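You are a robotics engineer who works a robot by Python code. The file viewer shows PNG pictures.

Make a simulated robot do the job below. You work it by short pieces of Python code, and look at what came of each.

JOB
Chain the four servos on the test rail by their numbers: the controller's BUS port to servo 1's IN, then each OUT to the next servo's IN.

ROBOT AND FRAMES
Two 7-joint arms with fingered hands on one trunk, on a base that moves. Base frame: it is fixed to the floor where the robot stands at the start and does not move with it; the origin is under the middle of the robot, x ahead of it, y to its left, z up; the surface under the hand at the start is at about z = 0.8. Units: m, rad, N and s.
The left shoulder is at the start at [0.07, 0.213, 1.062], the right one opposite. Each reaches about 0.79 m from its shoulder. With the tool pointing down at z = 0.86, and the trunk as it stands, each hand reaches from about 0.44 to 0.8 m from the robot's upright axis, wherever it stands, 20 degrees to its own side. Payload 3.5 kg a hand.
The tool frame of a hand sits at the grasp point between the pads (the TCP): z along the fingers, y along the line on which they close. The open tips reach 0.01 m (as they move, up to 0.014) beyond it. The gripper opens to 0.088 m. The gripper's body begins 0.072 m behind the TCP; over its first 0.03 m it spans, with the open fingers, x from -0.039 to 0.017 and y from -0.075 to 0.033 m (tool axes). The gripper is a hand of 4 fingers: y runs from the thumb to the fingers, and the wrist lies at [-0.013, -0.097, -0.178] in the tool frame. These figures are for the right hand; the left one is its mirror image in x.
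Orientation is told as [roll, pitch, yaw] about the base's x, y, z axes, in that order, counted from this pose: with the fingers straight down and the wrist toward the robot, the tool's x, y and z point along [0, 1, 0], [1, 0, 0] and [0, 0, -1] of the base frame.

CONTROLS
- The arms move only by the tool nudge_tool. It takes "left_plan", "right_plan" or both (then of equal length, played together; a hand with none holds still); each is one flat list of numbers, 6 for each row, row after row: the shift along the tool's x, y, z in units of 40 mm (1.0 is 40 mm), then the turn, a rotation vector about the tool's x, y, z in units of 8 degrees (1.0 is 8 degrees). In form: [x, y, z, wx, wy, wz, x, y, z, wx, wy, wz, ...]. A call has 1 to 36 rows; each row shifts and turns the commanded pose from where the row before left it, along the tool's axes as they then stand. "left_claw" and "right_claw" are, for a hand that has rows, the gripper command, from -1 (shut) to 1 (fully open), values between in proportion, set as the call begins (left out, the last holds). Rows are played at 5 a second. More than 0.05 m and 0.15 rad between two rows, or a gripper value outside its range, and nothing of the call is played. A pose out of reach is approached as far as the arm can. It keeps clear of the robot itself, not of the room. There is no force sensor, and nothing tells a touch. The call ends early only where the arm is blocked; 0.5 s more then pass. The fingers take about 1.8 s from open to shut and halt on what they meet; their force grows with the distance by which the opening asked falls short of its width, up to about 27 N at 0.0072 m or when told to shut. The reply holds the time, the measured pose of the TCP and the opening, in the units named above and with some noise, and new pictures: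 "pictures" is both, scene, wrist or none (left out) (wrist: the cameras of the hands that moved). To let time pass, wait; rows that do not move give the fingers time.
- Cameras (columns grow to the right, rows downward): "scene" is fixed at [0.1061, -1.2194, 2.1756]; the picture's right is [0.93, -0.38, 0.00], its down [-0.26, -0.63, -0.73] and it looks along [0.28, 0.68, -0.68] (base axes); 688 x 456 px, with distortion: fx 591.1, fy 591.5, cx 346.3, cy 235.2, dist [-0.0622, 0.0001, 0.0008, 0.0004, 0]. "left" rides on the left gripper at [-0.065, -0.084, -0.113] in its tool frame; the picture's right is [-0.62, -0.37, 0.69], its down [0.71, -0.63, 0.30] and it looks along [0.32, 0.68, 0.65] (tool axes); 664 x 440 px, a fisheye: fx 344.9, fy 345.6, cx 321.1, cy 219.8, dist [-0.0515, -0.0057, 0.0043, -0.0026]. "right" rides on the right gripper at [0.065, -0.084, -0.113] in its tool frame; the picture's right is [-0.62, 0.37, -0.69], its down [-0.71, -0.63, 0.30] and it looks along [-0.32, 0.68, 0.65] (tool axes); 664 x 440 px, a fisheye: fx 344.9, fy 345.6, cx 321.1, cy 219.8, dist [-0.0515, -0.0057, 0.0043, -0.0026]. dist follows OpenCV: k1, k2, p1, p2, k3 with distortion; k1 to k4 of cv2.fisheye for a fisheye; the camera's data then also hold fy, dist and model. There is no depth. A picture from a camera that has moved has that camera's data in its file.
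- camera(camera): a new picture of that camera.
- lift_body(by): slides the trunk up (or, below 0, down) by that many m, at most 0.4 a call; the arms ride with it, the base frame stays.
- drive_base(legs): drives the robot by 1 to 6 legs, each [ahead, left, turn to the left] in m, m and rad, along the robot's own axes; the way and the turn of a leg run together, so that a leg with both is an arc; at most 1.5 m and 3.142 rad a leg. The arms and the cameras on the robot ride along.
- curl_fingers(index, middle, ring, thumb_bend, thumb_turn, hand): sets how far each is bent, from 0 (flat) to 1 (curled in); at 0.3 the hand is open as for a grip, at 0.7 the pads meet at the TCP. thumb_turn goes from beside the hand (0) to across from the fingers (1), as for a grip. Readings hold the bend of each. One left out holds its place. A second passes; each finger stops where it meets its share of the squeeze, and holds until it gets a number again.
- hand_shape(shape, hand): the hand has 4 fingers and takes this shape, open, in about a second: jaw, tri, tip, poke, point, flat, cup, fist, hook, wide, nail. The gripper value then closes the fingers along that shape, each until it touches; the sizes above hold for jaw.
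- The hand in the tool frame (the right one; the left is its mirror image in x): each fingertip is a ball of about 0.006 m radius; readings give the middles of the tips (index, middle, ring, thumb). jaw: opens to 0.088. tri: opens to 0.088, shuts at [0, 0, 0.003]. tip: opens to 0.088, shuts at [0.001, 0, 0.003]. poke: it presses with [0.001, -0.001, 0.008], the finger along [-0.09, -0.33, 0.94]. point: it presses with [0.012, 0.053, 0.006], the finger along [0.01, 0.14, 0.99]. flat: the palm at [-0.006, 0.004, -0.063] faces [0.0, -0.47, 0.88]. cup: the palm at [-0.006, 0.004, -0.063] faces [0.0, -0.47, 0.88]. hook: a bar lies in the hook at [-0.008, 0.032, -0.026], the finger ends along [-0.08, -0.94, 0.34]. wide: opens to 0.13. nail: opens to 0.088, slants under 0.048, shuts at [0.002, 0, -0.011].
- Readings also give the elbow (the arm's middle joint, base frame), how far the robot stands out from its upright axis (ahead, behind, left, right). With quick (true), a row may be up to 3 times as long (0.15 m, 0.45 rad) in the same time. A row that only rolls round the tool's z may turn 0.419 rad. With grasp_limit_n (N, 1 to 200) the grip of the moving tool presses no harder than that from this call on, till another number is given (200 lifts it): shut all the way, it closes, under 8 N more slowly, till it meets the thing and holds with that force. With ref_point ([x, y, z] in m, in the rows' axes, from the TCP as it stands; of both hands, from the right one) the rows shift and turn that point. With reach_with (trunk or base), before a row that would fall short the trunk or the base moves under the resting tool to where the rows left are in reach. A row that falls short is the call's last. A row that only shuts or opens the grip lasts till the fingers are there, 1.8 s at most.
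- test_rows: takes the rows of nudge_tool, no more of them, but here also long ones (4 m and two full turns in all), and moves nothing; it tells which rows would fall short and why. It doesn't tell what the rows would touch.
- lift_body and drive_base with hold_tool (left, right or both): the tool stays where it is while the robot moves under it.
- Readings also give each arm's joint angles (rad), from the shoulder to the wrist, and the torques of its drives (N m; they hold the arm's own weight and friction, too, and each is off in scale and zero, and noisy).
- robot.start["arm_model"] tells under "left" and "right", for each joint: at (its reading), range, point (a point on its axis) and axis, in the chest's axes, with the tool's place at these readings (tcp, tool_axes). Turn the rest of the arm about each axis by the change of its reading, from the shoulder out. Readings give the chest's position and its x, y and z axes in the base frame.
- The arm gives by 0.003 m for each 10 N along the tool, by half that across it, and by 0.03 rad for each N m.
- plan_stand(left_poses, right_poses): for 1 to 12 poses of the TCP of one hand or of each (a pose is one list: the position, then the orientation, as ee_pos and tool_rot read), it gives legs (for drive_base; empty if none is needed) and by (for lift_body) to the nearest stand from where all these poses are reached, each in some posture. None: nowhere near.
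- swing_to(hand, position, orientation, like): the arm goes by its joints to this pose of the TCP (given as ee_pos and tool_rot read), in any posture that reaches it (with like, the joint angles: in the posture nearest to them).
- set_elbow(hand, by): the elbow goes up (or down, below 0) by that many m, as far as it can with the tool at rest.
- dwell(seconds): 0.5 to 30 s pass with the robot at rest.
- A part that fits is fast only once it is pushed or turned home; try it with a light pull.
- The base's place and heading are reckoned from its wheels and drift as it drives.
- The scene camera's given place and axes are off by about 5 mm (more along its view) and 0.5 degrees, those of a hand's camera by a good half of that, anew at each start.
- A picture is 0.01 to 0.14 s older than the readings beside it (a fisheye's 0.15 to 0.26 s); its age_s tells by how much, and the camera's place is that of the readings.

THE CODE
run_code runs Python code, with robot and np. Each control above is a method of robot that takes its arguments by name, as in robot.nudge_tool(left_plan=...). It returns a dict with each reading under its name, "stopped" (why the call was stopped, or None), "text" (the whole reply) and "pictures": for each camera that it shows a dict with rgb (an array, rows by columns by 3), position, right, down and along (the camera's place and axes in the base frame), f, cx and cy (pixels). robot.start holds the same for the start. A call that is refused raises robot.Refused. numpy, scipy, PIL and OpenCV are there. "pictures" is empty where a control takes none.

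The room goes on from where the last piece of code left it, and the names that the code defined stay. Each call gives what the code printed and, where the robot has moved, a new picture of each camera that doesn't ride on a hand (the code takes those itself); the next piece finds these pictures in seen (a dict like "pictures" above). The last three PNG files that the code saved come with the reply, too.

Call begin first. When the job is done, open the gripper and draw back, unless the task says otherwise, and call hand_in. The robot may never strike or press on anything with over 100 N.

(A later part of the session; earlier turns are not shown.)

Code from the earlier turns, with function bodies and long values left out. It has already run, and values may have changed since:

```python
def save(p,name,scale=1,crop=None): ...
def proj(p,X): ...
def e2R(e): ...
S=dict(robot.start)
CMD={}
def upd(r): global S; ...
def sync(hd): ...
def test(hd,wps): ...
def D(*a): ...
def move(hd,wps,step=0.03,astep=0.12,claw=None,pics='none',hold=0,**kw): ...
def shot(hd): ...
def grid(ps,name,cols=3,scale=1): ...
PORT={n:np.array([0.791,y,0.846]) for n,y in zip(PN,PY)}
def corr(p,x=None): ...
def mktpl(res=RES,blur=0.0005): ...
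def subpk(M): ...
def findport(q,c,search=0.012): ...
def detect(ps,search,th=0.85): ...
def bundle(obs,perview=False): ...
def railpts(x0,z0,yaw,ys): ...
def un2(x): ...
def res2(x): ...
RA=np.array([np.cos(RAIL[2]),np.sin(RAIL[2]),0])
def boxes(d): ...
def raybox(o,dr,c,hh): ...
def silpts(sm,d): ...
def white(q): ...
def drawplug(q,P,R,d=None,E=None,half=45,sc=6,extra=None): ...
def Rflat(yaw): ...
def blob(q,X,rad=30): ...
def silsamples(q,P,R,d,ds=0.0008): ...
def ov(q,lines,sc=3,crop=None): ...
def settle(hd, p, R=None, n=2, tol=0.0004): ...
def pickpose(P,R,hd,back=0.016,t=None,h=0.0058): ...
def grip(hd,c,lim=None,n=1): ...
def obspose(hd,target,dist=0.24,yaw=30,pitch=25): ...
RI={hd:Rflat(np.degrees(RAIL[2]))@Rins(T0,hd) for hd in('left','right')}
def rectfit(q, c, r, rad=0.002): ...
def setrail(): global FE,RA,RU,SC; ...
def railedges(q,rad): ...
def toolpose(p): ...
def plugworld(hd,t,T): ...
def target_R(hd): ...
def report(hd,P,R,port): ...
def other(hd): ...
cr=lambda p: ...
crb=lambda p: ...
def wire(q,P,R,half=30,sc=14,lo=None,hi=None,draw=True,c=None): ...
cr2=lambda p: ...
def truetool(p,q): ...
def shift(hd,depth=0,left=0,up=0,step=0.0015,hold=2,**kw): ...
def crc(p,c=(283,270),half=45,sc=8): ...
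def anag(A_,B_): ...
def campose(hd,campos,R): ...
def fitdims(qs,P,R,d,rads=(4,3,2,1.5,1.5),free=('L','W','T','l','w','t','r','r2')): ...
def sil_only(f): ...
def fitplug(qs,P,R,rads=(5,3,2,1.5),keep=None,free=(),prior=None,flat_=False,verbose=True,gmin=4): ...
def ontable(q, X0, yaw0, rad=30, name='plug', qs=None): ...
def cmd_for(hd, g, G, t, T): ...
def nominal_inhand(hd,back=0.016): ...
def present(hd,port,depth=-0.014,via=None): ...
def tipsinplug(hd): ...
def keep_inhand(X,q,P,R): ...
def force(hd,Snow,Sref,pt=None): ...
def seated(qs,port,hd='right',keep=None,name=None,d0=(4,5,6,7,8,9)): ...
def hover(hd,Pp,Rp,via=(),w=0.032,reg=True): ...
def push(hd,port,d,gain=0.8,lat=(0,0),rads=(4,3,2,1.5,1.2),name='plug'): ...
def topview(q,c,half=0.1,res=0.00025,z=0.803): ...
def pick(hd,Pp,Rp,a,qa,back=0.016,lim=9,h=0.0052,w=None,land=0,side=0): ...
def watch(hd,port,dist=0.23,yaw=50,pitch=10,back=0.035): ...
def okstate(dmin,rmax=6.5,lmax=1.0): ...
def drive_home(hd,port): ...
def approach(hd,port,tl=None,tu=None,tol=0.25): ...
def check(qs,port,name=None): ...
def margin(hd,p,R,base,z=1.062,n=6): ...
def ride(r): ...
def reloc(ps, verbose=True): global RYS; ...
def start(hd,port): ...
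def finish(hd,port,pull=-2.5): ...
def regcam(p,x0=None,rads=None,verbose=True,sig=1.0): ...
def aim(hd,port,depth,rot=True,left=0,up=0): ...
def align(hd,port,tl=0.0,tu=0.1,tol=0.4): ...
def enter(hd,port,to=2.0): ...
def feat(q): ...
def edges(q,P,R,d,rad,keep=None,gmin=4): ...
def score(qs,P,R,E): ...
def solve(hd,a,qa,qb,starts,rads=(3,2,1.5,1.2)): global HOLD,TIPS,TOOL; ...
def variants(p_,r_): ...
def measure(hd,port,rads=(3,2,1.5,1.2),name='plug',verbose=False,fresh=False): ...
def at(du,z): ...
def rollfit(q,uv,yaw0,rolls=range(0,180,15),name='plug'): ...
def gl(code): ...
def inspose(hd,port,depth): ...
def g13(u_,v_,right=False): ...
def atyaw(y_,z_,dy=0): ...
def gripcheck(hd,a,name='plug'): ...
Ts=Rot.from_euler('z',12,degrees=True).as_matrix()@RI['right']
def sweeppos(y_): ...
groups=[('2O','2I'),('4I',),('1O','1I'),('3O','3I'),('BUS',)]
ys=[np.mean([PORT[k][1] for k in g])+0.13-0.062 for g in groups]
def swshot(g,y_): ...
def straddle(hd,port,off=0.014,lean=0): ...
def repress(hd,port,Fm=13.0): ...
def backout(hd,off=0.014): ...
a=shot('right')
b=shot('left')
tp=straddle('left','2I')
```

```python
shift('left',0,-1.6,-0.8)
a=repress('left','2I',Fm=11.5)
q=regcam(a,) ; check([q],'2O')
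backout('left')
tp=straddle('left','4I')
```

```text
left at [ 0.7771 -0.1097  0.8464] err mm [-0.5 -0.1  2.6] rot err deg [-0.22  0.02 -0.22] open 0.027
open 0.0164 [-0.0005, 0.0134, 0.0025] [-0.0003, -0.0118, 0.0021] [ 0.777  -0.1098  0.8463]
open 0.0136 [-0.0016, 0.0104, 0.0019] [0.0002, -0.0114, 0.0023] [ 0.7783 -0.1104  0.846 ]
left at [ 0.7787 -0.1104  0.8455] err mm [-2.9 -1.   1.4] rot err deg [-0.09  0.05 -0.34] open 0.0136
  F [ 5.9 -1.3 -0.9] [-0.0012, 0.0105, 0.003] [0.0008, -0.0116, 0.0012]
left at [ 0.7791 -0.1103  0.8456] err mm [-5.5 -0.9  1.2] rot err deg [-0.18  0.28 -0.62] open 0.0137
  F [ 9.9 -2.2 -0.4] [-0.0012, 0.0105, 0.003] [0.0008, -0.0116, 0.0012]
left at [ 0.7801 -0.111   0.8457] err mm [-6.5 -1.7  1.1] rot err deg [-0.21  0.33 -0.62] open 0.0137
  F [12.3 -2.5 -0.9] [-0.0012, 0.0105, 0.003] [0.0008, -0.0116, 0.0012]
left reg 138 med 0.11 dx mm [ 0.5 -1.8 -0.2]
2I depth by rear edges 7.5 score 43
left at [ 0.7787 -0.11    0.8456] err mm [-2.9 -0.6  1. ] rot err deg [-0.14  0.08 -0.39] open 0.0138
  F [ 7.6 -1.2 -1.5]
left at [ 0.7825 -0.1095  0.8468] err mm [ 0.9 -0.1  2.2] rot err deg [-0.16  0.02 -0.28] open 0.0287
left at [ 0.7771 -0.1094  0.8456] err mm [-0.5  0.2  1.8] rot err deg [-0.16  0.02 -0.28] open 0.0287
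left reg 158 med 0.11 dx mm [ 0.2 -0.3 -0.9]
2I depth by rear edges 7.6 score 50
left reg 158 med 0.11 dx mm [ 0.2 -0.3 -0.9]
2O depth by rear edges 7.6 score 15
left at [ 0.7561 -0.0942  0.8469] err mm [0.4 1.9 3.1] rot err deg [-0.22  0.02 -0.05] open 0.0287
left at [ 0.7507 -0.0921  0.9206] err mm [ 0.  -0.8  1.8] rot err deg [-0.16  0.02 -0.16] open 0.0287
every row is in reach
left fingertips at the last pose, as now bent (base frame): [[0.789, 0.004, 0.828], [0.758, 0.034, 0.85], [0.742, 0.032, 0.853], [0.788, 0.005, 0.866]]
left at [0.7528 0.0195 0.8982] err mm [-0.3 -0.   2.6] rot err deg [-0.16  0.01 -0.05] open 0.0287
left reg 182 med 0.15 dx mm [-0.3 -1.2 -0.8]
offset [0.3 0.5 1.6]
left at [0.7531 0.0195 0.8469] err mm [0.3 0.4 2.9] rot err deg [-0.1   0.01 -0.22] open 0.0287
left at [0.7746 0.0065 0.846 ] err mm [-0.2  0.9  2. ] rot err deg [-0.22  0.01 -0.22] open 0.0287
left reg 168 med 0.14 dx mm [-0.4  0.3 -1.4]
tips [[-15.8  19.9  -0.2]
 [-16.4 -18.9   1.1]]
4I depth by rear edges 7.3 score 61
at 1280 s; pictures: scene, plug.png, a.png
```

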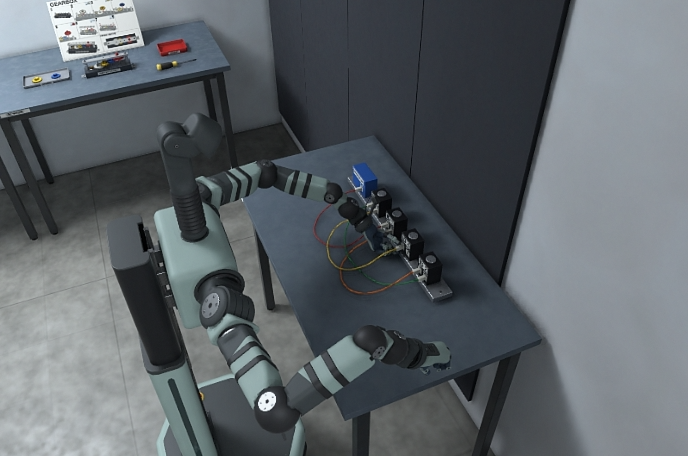

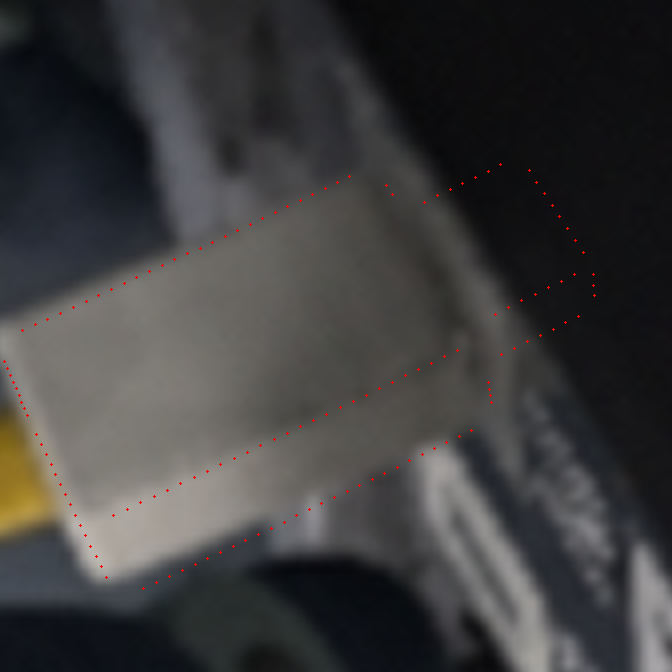

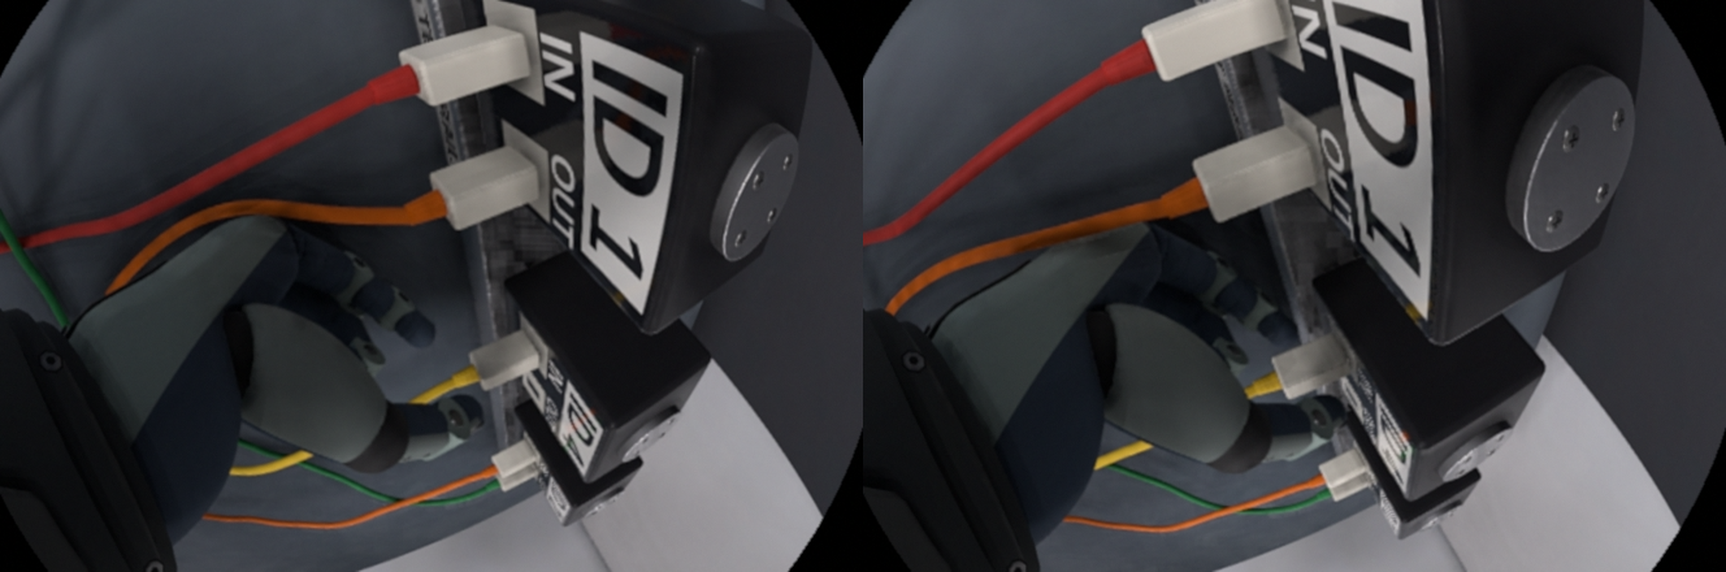

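```python
shift('left',0,-0.5,0)
a=repress('left','4I',Fm=11.5)
backout('left')
a=shot('left'); q=regcam(a)
for k in ('1O','4I','2I','2O'): check([q],k)
save(a,'b',2)
```

```text
left at [0.7752 0.0055 0.846 ] err mm [0.4 0.4 2. ] rot err deg [-0.22  0.03 -0.11] open 0.0287
open 0.0171 [-0.0007, 0.0157, 0.0036] [-0.0002, -0.0161, 0.0032] [0.7752 0.0056 0.846 ]
open 0.0077 [0.0001, 0.0113, 0.0041] [-0.0008, -0.0095, 0.0023] [0.7753 0.0055 0.8457]
left at [0.7762 0.0043 0.8449] err mm [-2.6 -0.9  0.6] rot err deg [-0.07  0.07 -0.34] open 0.0077
  F [ 5.8 -1.   0.1] [0.0001, 0.0113, 0.0041] [0.0005, -0.0102, 0.0018]
left at [0.7773 0.0063 0.8454] err mm [-4.5  1.   0.9] rot err deg [-0.12  0.25 -0.62] open 0.0076
  F [10.8 -1.4  0.1] [0.0001, 0.0113, 0.0041] [0.0012, -0.0101, 0.0012]
left at [0.7785 0.004  0.8456] err mm [-5.3 -1.4  0.9] rot err deg [-0.13  0.24 -0.51] open 0.0077
  F [13.9 -2.1 -0.8] [0.0001, 0.0113, 0.0041] [0.0008, -0.0101, 0.002]
left reg 137 med 0.14 dx mm [ 0.8 -1.1 -1. ]
4I depth by rear edges 7.5 score 7
left at [0.7769 0.0061 0.8465] err mm [-1.9  0.9  1.8] rot err deg [-0.21  0.17 -0.39] open 0.0076
  F [ 6.3 -0.1  0.1]
left at [0.7792 0.0059 0.8474] err mm [0.4 0.7 2.7] rot err deg [-0.22  0.03 -0.22] open 0.0244
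left at [0.7746 0.0066 0.8466] err mm [-0.2  1.5  2.6] rot err deg [-0.16  0.02 -0.22] open 0.0244
left reg 161 med 0.12 dx mm [ 0.5  0.1 -1.5]
4I depth by rear edges 7.6 score 56
left at [0.7523 0.0193 0.8465] err mm [-0.5  0.7  2.5] rot err deg [-0.27  0.02 -0.16] open 0.0244
left at [0.7488 0.0244 0.9206] err mm [1.  1.  1.6] rot err deg [-0.27  0.03 -0.22] open 0.0244
left reg 156 med 0.14 dx mm [ 0.8 -0.5  0.2]
1O depth by rear edges 9.1 score 48
4I depth by rear edges 7.7 score 24
2I depth by rear edges 7.3 score 48
2O depth by rear edges 7.2 score 28
at 1299 s; pictures: scene, plug.png, b.png
```

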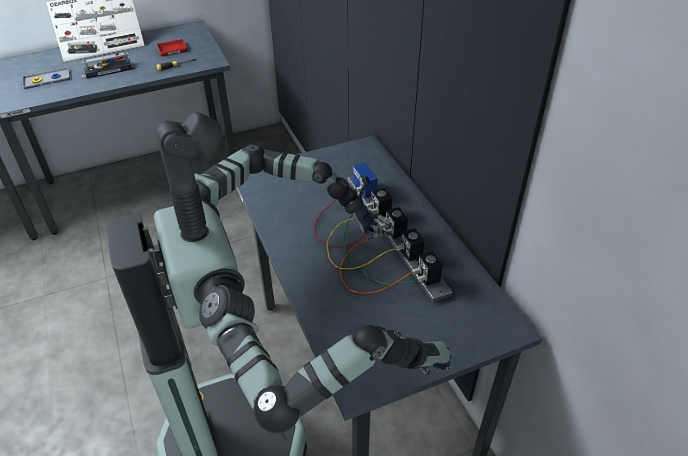

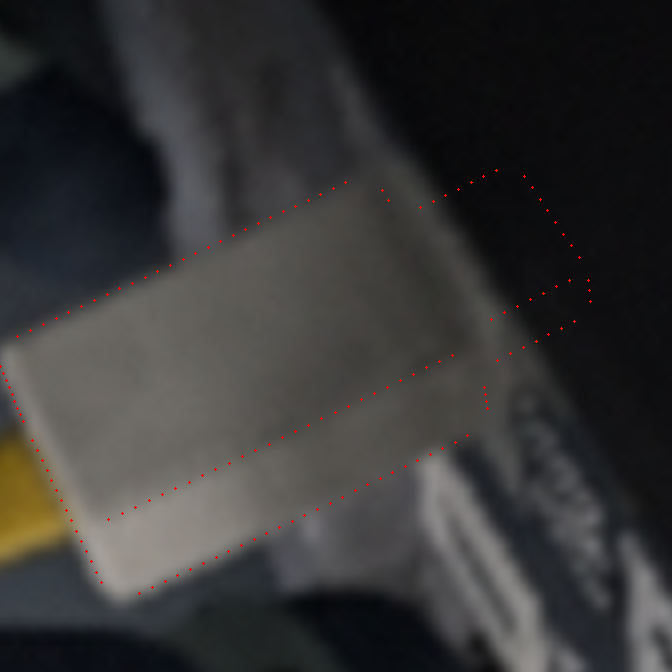

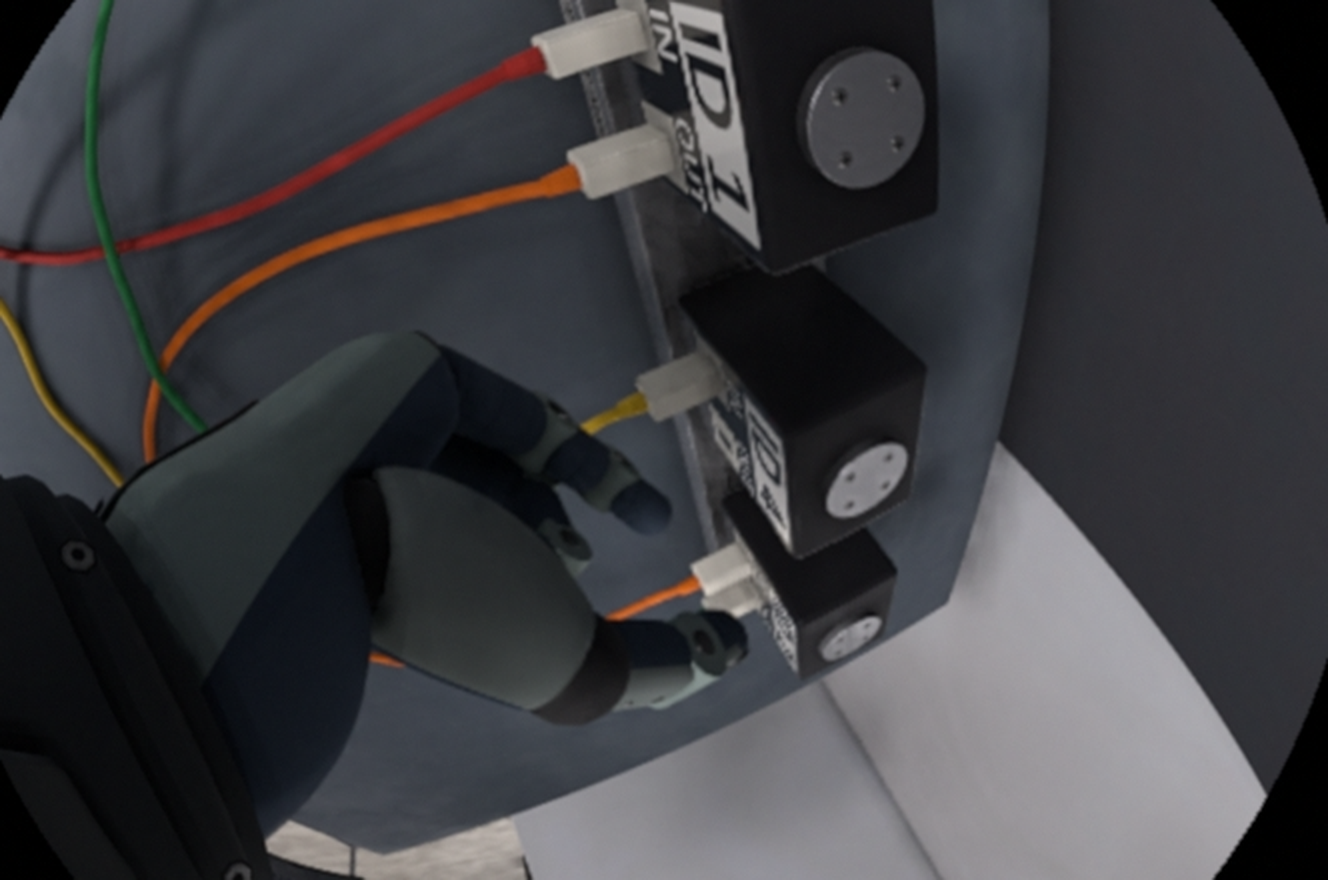

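```python
p,R=CMD['left']
move('left',[(p+np.array([-0.03,0.02,0.06]),R),(np.array([0.62,0.25,1.05]),e2R(D(0,-10,-10))),(np.array([0.52,0.44,1.08]),e2R(D(0,-15,0)))])
move('right',[(np.array([0.66,-0.28,1.02]),e2R(D(0,-10,10)))])
ride(robot.drive_base(legs=[[0.012,0.20,0.0]]))
a=shot('right'); reloc([a])
r=test('right',[(sweeppos(ys[0])+[-0.04,0,0.07],Ts)]+[(sweeppos(y_),Ts) for y_ in ys[:4]])
if 'every row is in reach' in r:
    SW=[]
    move('right',[(sweeppos(ys[0])+[-0.04,0,0.07],Ts)])
    for g,y_ in list(zip(groups,ys))[:4]: swshot(g,y_)
    check([SW[-1][1]],'BUS')
    SW.append(('BUS',SW[-1][1]))
    ims=[]
    for k,q in SW:
        uv=np.array(proj(q,PORT[k]-0.008*RA)).ravel()
        ims.append(crc(q,(int(uv[0]),int(uv[1])),45,5))
    grid(ims,'a',4,1)
```

```text
left at [0.5206 0.441  1.0807] err mm [0.6 1.  0.7] rot err deg [-0.05  0.16 -0.36] open 0.0244
right at [ 0.6601 -0.2768  1.0218] err mm [0.1 3.2 1.8] rot err deg [ 0.1   0.11 -0.13] open 0.0262
base [0.1201, 0.1145, 0.007] [0.1241, 0.1157, 1.1222]
right reg n 427 418 med 0.08 dx mm [-1.9 -2.1 -1.3] mrad [ 1.8 -0.5  0.5] rects [2, 3, 4, 5, 6, 7, 8, 9, 10, 11, 12]
  yaw mrad -1.3 shift at rail mm [ 0.8 -3.6 -0.3]
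right reg n 427 419 med 0.08 dx mm [ 0.2  0.2 -0.1] mrad [ 0.7 -0.   1.1] rects [2, 3, 4, 5, 6, 7, 8, 9, 10, 11, 12]
  yaw mrad 0.1 shift at rail mm [-0.  -0.  -0.3]
every row is in reach
right fingertips at the last pose, as now bent (base frame): [[0.752, 0.286, 0.886], [0.729, 0.249, 0.908], [0.714, 0.248, 0.911], [0.752, 0.286, 0.925]]
right at [ 0.7185 -0.0612  0.9752] err mm [0.1 0.4 0.2] rot err deg [0.02 0.22 0.11] open 0.0262
right at [ 0.7578 -0.0609  0.904 ] err mm [-0.6  0.7 -1. ] rot err deg [-0.05  0.21 -0.11] open 0.0262
right reg 53 med 0.11 dx mm [-0.  -2.4 -1.7]
[ 0.7745 -0.1945  0.994 ]
2O depth by rear edges 7.8 score 69
2I depth by rear edges 7.7 score 55
right at [0.7578 0.0714 0.9047] err mm [ 2.4  1.1 -0.3] rot err deg [-0.08  0.2  -0.22] open 0.0262
right reg 48 med 0.12 dx mm [-0.6 -1.2  0.6]
[ 0.7736 -0.0609  0.9937]
4I depth by rear edges 7.8 score 49
right at [0.754  0.1685 0.9058] err mm [0.8 0.2 0.8] rot err deg [-0.04  0.1  -0.22] open 0.0262
right reg 42 med 0.12 dx mm [ 0.7 -1.4 -0.9]
[0.7701 0.0357 0.9953]
1O depth by rear edges 7.7 score 54
1I depth by rear edges 7.8 score 37
right at [0.7509 0.2834 0.9049] err mm [ 0.2  0.3 -0.1] rot err deg [-0.05  0.15 -0.05] open 0.0262
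right reg 53 med 0.08 dx mm [-0.7 -0.7 -0.4]
[0.7669 0.1494 0.995 ]
3O depth by rear edges 7.8 score 47
3I depth by rear edges 7.8 score 47
BUS depth by rear edges 7.5 score 27
Traceback (most recent call last):
  File "code191", line 16, in <module>
    ims.append(crc(q,(int(uv[0]),int(uv[1])),45,5))
               ~~~^^^^^^^^^^^^^^^^^^^^^^^^^^^^^^^^
  File "code37", line 2, in crc
    def crc(p,c=(283,270),half=45,sc=8): return cv2.resize(p['rgb'][c[1]-half:c[1]+half,c[0]-half:c[0]+half],None,fx=sc,fy=sc,interpolation=cv2.INTER_CUBIC)
                                                ~~~~~~~~~~^^^^^^^^^^^^^^^^^^^^^^^^^^^^^^^^^^^^^^^^^^^^^^^^^^^^^^^^^^^^^^^^^^^^^^^^^^^^^^^^^^^^^^^^^^^^^^^^^^
cv2.error: OpenCV(4.12.0) /io/opencv/modules/imgproc/src/resize.cpp:4208: error: (-215:Assertion failed) !ssize.empty() in function 'resize'
at 1329 s; pictures: scene
```

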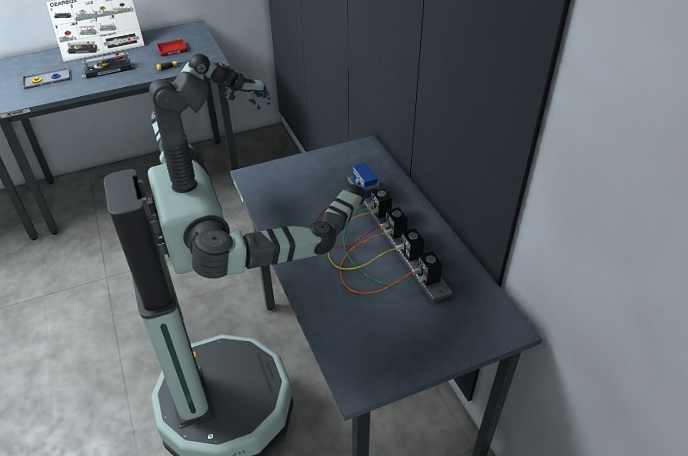

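```python
move('right',[(sweeppos(ys[3])+[-0.05,-0.05,0.08],RI['right']),(np.array([0.60,-0.15,1.05]),e2R(D(0,-10,10)))])
wl=[(np.array([0.68,0.42,0.99]),RI['left'])]
r=test('left',wl)
if 'every row is in reach' in r:
    move('left',wl)
    tp=straddle('left','BUS')
```

```text
right at [ 0.5989 -0.1507  1.0505] err mm [-1.1 -0.7  0.5] rot err deg [-0.06  0.02 -0.27] open 0.0262
left hand would fall short: row 3, 4, 5, 6, 7 (row 3: joint 2, 3 at its end (1 is at the shoulder); short by 0.008 m and 0.052 rad; another posture of the arm reaches the last pose; with reach_with the robot looks for a place from which the rows are in reach)
left fingertips at the last pose, as now bent (base frame): [[0.682, 0.416, 0.973], [0.65, 0.447, 0.995], [0.635, 0.445, 0.998], [0.681, 0.417, 1.012]]
at 1334 s; pictures: scene
```

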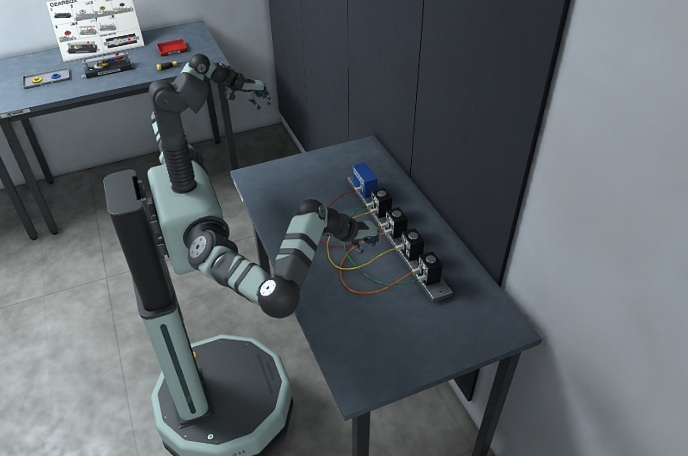

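```python
r=robot.camera(camera='scene')
from PIL import Image
Image.fromarray(r['pictures']['scene']['rgb']).resize((1376,912)).save('/tmp/sc.png')
print(r['text'][:1500])
```

```text
taken
at 1334 s; pictures: sc.png
```

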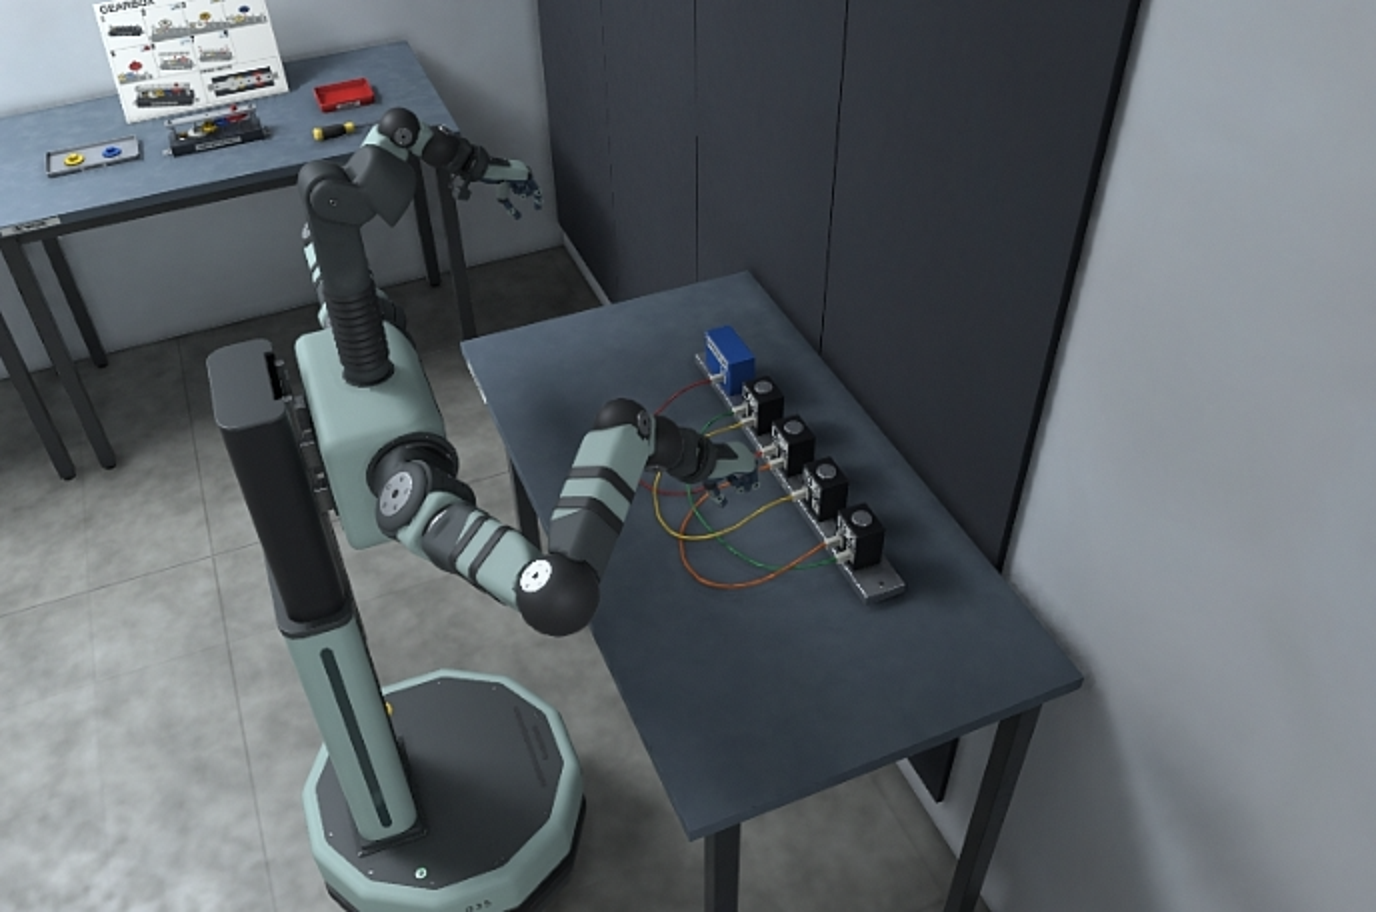

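```python
upd(robot.dwell(seconds=0.5))
for hd in ('left','right'): sync(hd); print(hd,CMD[hd][0],S[hd+'_tool_rot'] if hd+'_tool_rot' in S else None)
print({k:v for k,v in S.items() if k not in('pictures','text')})
print(PORT)
r=test('left',[((0.68,0.50,1.02),e2R(D(0,-10,-10)))])
print(np.round(RI['left'],3))
```

```text
left [0.5296 0.6384 1.08  ] [-0.001, -0.259, -0.004]
right [ 0.5985 -0.1507  1.0506] [0.0, -0.173, 0.169]
{'stopped': None, 'clock': 1334.9, 'left_ee_pos': [0.5296, 0.6384, 1.08], 'left_tool_rot': [-0.001, -0.259, -0.004], 'left_opening': 0.0244, 'left_shape': 'tip', 'left_bend': [0.57, 0.93, 0.95, 0.58, 1.0], 'left_fingertips': [[-0.0007, 0.0188, 0.0039], [0.0068, -0.0028, -0.04], [0.0206, -0.0062, -0.047], [0.0004, -0.0197, 0.0031]], 'left_joint angles': [2.423, 1.716, 1.534, 1.726, 1.477, -0.003, -1.567], 'left_joint torques': [3.92, -9.83, 4.79, 0.36, -1.21, 0.0, 0.1], 'left_elbow': [0.1771, 0.6237, 1.1116], 'right_ee_pos': [0.5985, -0.1507, 1.0506], 'right_tool_rot': [0.0, -0.173, 0.169], 'right_opening': 0.0262, 'right_shape': 'tip', 'right_bend': [0.57, 0.93, 0.95, 0.59, 1.0], 'right_fingertips': [[0.0002, 0.0186, 0.0026], [-0.0063, -0.0035, -0.0404], [-0.0217, -0.0059, -0.0468], [-0.0001, -0.0198, 0.0032]], 'right_joint angles': [2.274, 1.23, 1.379, 2.197, 1.253, 0.133, -0.75], 'right_joint torques': [8.99, -5.54, 6.34, -1.52, -0.95, 0.24, -0.04], 'right_elbow': [0.2923, -0.3644, 1.1993], 'trunk travel left (down, up)': [-0.686, 0.154], 'robot x, y, heading': [0.1201, 0.1145, 0.007], 'stands out': [0.51, 0.265, 0.578, 0.548], 'chest position': [0.1231, 0.1159, 1.1227], 'chest axes': [[1.0, 0.0075, -0.0018], [-0.0075, 1.0, -0.0006], [0.0018, 0.0007, 1.0]]}
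{'BUS': array([0.7858, 0.3281, 0.8456]), '3I': array([0.7883, 0.2303, 0.8456]), '3O': array([0.7891, 0.1963, 0.8456]), '1I': array([0.7912, 0.1154, 0.8456]), '1O': array([0.792 , 0.0814, 0.8456]), '4I': array([0.794 , 0.0005, 0.8456]), '4O': array([ 0.7949, -0.0335,  0.8456]), '2I': array([ 0.7969, -0.1144,  0.8456]), '2O': array([ 0.7978, -0.1484,  0.8456])}
every row is in reach
left fingertips at the last pose, as now bent (base frame): [[0.7, 0.497, 1.02], [0.672, 0.509, 1.059], [0.671, 0.524, 1.066], [0.662, 0.504, 1.014]]
[[-0.804  0.     0.594]
 [-0.594  0.    -0.804]
 [ 0.    -1.     0.   ]]
at 1335 s; pictures: scene
```

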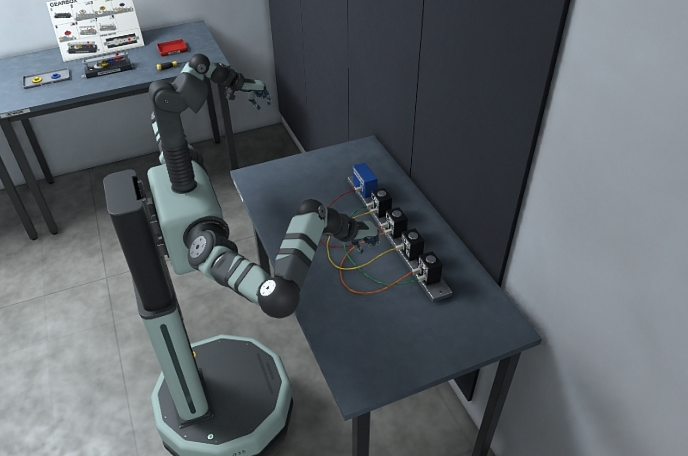

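```python
move('left',[((0.68,0.50,1.02),e2R(D(0,-10,-10)))])
ride(robot.drive_base(legs=[[0,0.2,0]]))
print(CMD['left'][0],CMD['right'][0])
a=shot('right');b=shot('left')
grid([a,b],'a',2,1.0)
r=test('left',[((0.70,0.41,0.98),RI['left'])])
print(S['left_joint angles'])
```

```text
left at [0.6805 0.5001 1.02  ] err mm [0.5 0.1 0. ] rot err deg [-0.06 -0.02  0.02] open 0.0244
base [0.1199, 0.3144, 0.01] [0.1222, 0.3146, 1.1215]
[0.6789 0.699  1.0205] [0.5962 0.0483 1.0515]
every row is in reach
left fingertips at the last pose, as now bent (base frame): [[0.702, 0.407, 0.961], [0.67, 0.438, 0.983], [0.655, 0.436, 0.986], [0.702, 0.408, 1.0]]
[2.147, 1.25, 1.239, 1.663, 0.969, 0.0, -1.307]
at 1340 s; pictures: scene, a.png
```

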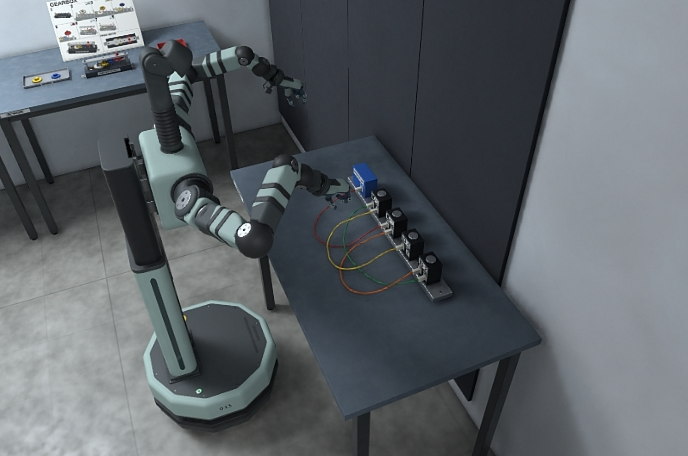

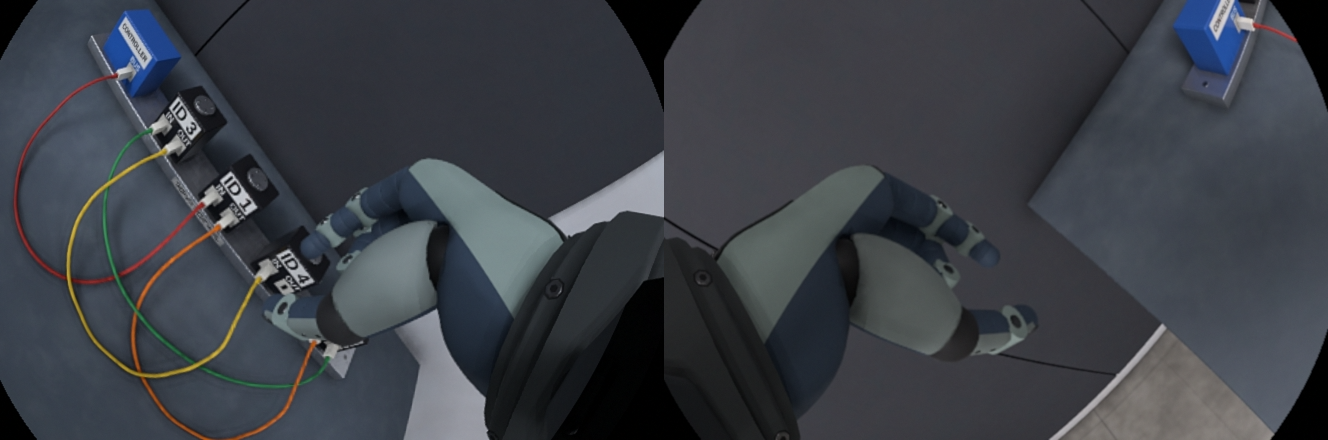

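```python
move('left',[((0.70,0.41,0.98),RI['left'])],step=0.02)
a=shot('right');b=shot('left')
reloc([a,b])
grid([a,b],'a',2,1.0)
print(PORT['BUS'],S['left_joint angles'])
```

```text
left at [0.6992 0.4105 0.9801] err mm [-0.8  0.5  0.1] rot err deg [-0.16 -0.03  0.02] open 0.0244
right reg n 442 437 med 0.08 dx mm [ 1.9 -0.2  2. ] mrad [-0.5 -2.4  0.6] rects [1, 2, 3, 4, 5, 6, 9, 10, 11, 12, 13]
left reg n 68 62 med 0.12 dx mm [ 1.1 -0.7  3.4] mrad [0.8 5.7 3.8] rects [13]
  yaw mrad -0.3 shift at rail mm [-1.8  0.8  0.1]
right reg n 442 437 med 0.08 dx mm [0.5 0.  0.2] mrad [-0.3 -1.5  0.9] rects [1, 2, 3, 4, 5, 6, 9, 10, 11, 12, 13]
left reg n 63 61 med 0.11 dx mm [ 0.1 -0.2  0.9] mrad [0.2 2.4 0.2] rects [13]
  yaw mrad 0.1 shift at rail mm [ 0.  -0.   0.1]
[0.784  0.3289 0.8456] [1.534, 0.927, 1.648, 1.84, 0.695, -0.017, 1.546]
at 1347 s; pictures: scene, a.png
```

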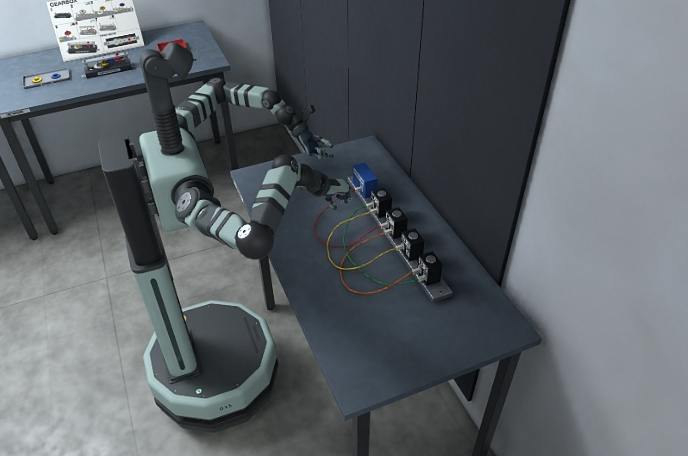

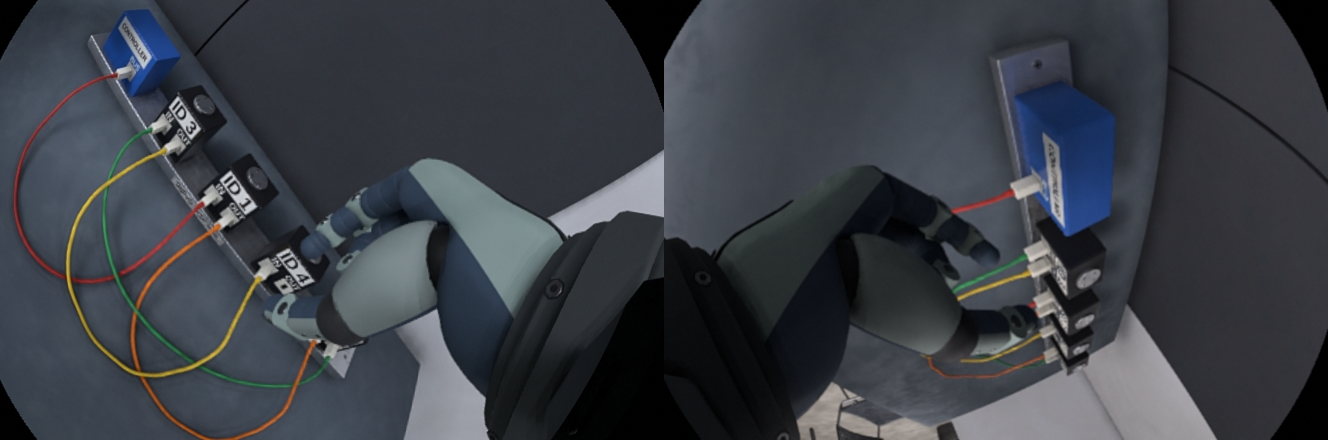

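```python
tp=straddle('left','BUS')
```

```text
every row is in reach
left fingertips at the last pose, as now bent (base frame): [[0.78, 0.328, 0.827], [0.748, 0.36, 0.849], [0.733, 0.357, 0.852], [0.78, 0.329, 0.866]]
left at [0.744  0.3444 0.8951] err mm [ 0.2  0.  -0.5] rot err deg [-0.1  -0.    0.09] open 0.0244
left reg 124 med 0.19 dx mm [0.2 0.4 0.1]
offset [ 0.4 -0.5 -0.6]
left at [0.7425 0.3457 0.8463] err mm [-0.9  0.9  0.2] rot err deg [-0.1   0.02  0.2 ] open 0.0244
left at [0.7653 0.3319 0.8487] err mm [-0.1  0.5  2.6] rot err deg [-0.04 -0.01  0.15] open 0.0244
left reg 128 med 0.11 dx mm [ 0.5  0.3 -0.6]
tips [[-15.7  17.8   0.3]
 [-17.  -20.7   0.4]]
BUS depth by rear edges 7.7 score 73
at 1356 s; pictures: scene, plug.png, a.png
```

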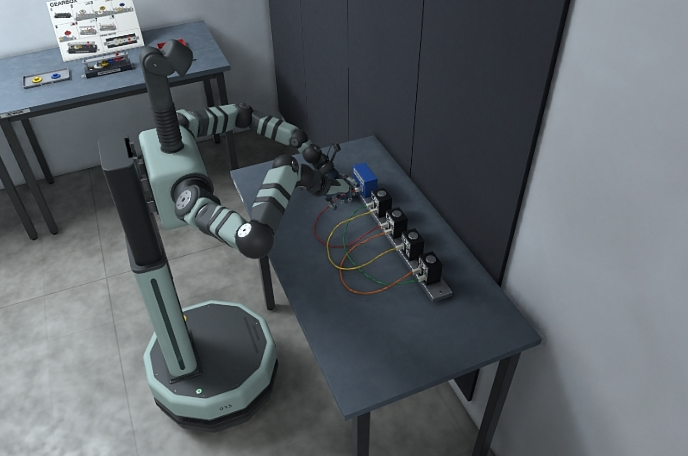

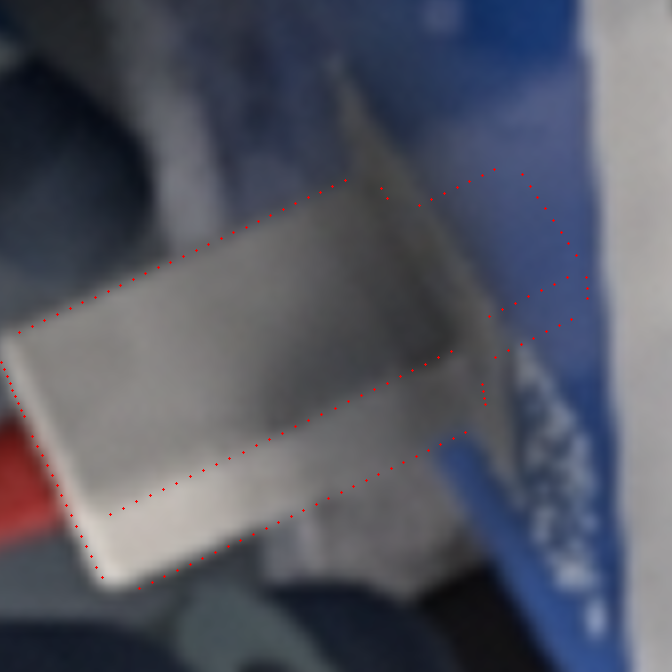

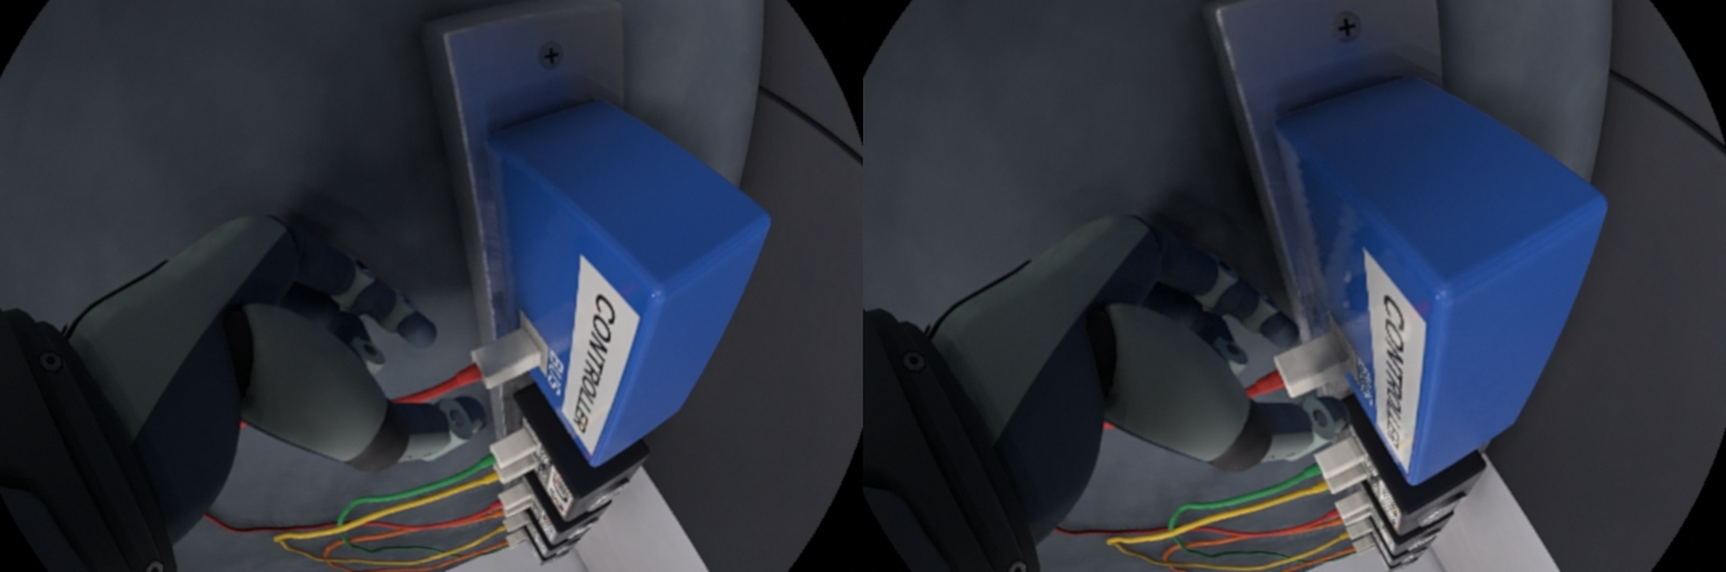

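```python
for i in range(3):
    upd(robot.dwell(seconds=0.6)); print(np.round((np.array(S['left_ee_pos'])-CMD['left'][0])*1e3,1),S['left_joint torques'],S['chest position'],S['left_fingertips'][0],S['left_fingertips'][3])
a=shot('left'); q=regcam(a); t_,T_=truetool(a,q); Rq=target_R('left')
tips=np.array(S['left_fingertips'])[[0,3]]
print(np.round(np.array([(Rq.T@(t_+T_@x-PORT['BUS']))*1e3 for x in tips]),1)); print(np.round(Rq,2))
```

```text
[-0.1  0.7  2.4] [15.58, 0.11, 6.01, 1.04, -1.17, -0.06, 0.03] [0.1225, 0.3131, 1.1234] [-0.0007, 0.0188, 0.0039] [0.0004, -0.0197, 0.0031]
[-0.1  0.6  2.4] [15.6, -0.07, 6.04, 0.97, -1.14, -0.06, 0.03] [0.1225, 0.3131, 1.1234] [-0.0007, 0.0188, 0.0039] [0.0004, -0.0197, 0.0031]
[-0.1  0.6  2.4] [15.54, 0.13, 6.03, 1.11, -1.12, -0.06, 0.04] [0.1225, 0.3131, 1.1234] [-0.0007, 0.0188, 0.0039] [0.0004, -0.0197, 0.0031]
left reg 129 med 0.1 dx mm [ 0.5  0.3 -0.6]
[[-15.7  17.8   0.3]
 [-17.  -20.7   0.4]]
[[ 1.    0.   -0.02]
 [ 0.02  0.    1.  ]
 [ 0.   -1.   -0.  ]]
at 1358 s; pictures: scene
```

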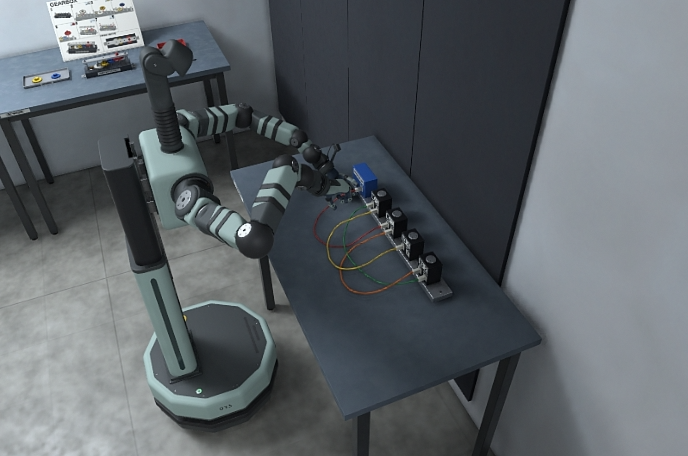

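```python
shift('left',0,0,-1.2)
a=shot('left'); q=regcam(a); t_,T_=truetool(a,q)
tips=np.array(S['left_fingertips'])[[0,3]]
tp=np.array([(Rq.T@(t_+T_@x-PORT['BUS']))*1e3 for x in tips]);print(np.round(tp,1))
if abs(tp[:,1].mean())<1.5:
    a=repress('left','BUS',Fm=11.5)
    grid([a],'a',1,1.5)
```

```text
left at [0.7658 0.3318 0.8468] err mm [0.4 0.4 1.9] rot err deg [-0.1  -0.02  0.09] open 0.0244
left reg 124 med 0.15 dx mm [-0.3  0.7 -0.3]
[[-15.5  18.7  -0.2]
 [-16.8 -19.8  -0.1]]
open 0.0164 [0.001, 0.0144, 0.0041] [-0.0001, -0.0152, 0.0013] [0.7659 0.3318 0.8468]
open 0.0075 [-0.0042, 0.0092, 0.0042] [0.0, -0.0113, 0.0038] [0.765  0.3299 0.8444]
left at [0.7698 0.3319 0.8452] err mm [ 0.4  0.4 -0.1] rot err deg [-0.12  0.1   0.03] open 0.0063
  F [ 2.6 -0.9 -0.9] [-0.001, 0.009, 0.0045] [-0.0002, -0.013, 0.0029]
left at [0.7696 0.3331 0.8463] err mm [-2.8  1.5  0.8] rot err deg [ 0.07 -0.01 -0.08] open 0.0062
  F [ 5.5 -1.1 -0.2] [-0.001, 0.009, 0.0045] [-0.0002, -0.013, 0.0029]
left at [0.7703 0.3335 0.8447] err mm [-4.1  1.9 -1. ] rot err deg [-0.   -0.01 -0.15] open 0.0063
  F [ 7.7 -2.1 -0.7] [-0.0003, 0.0085, 0.0036] [-0.0016, -0.0122, 0.0031]
left at [0.7718 0.3321 0.8445] err mm [-4.6  0.4 -1.3] rot err deg [ 0.03  0.1  -0.09] open 0.0062
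  F [ 9.1 -2.2 -0. ] [-0.0003, 0.0085, 0.0036] [-0.0014, -0.0115, 0.0025]
left reg 108 med 0.18 dx mm [ 0.2 -0.2  0.2]
BUS depth by rear edges 7.2 score 7
left at [0.77   0.3335 0.8465] err mm [0.6 2.  0.7] rot err deg [-0.01 -0.05  0.02] open 0.0063
  F [ 1.  -1.4  0.9]
left at [0.7705 0.3316 0.8482] err mm [1.1 0.1 2.4] rot err deg [-0.1  -0.02 -0.02] open 0.0256
left at [0.7661 0.3323 0.8448] err mm [ 0.7  0.9 -0.1] rot err deg [-0.05  0.    0.09] open 0.0256
left reg 122 med 0.14 dx mm [-0.3  0.2  0.2]
BUS depth by rear edges 7.5 score 66
at 1374 s; pictures: scene, plug.png, a.png
```

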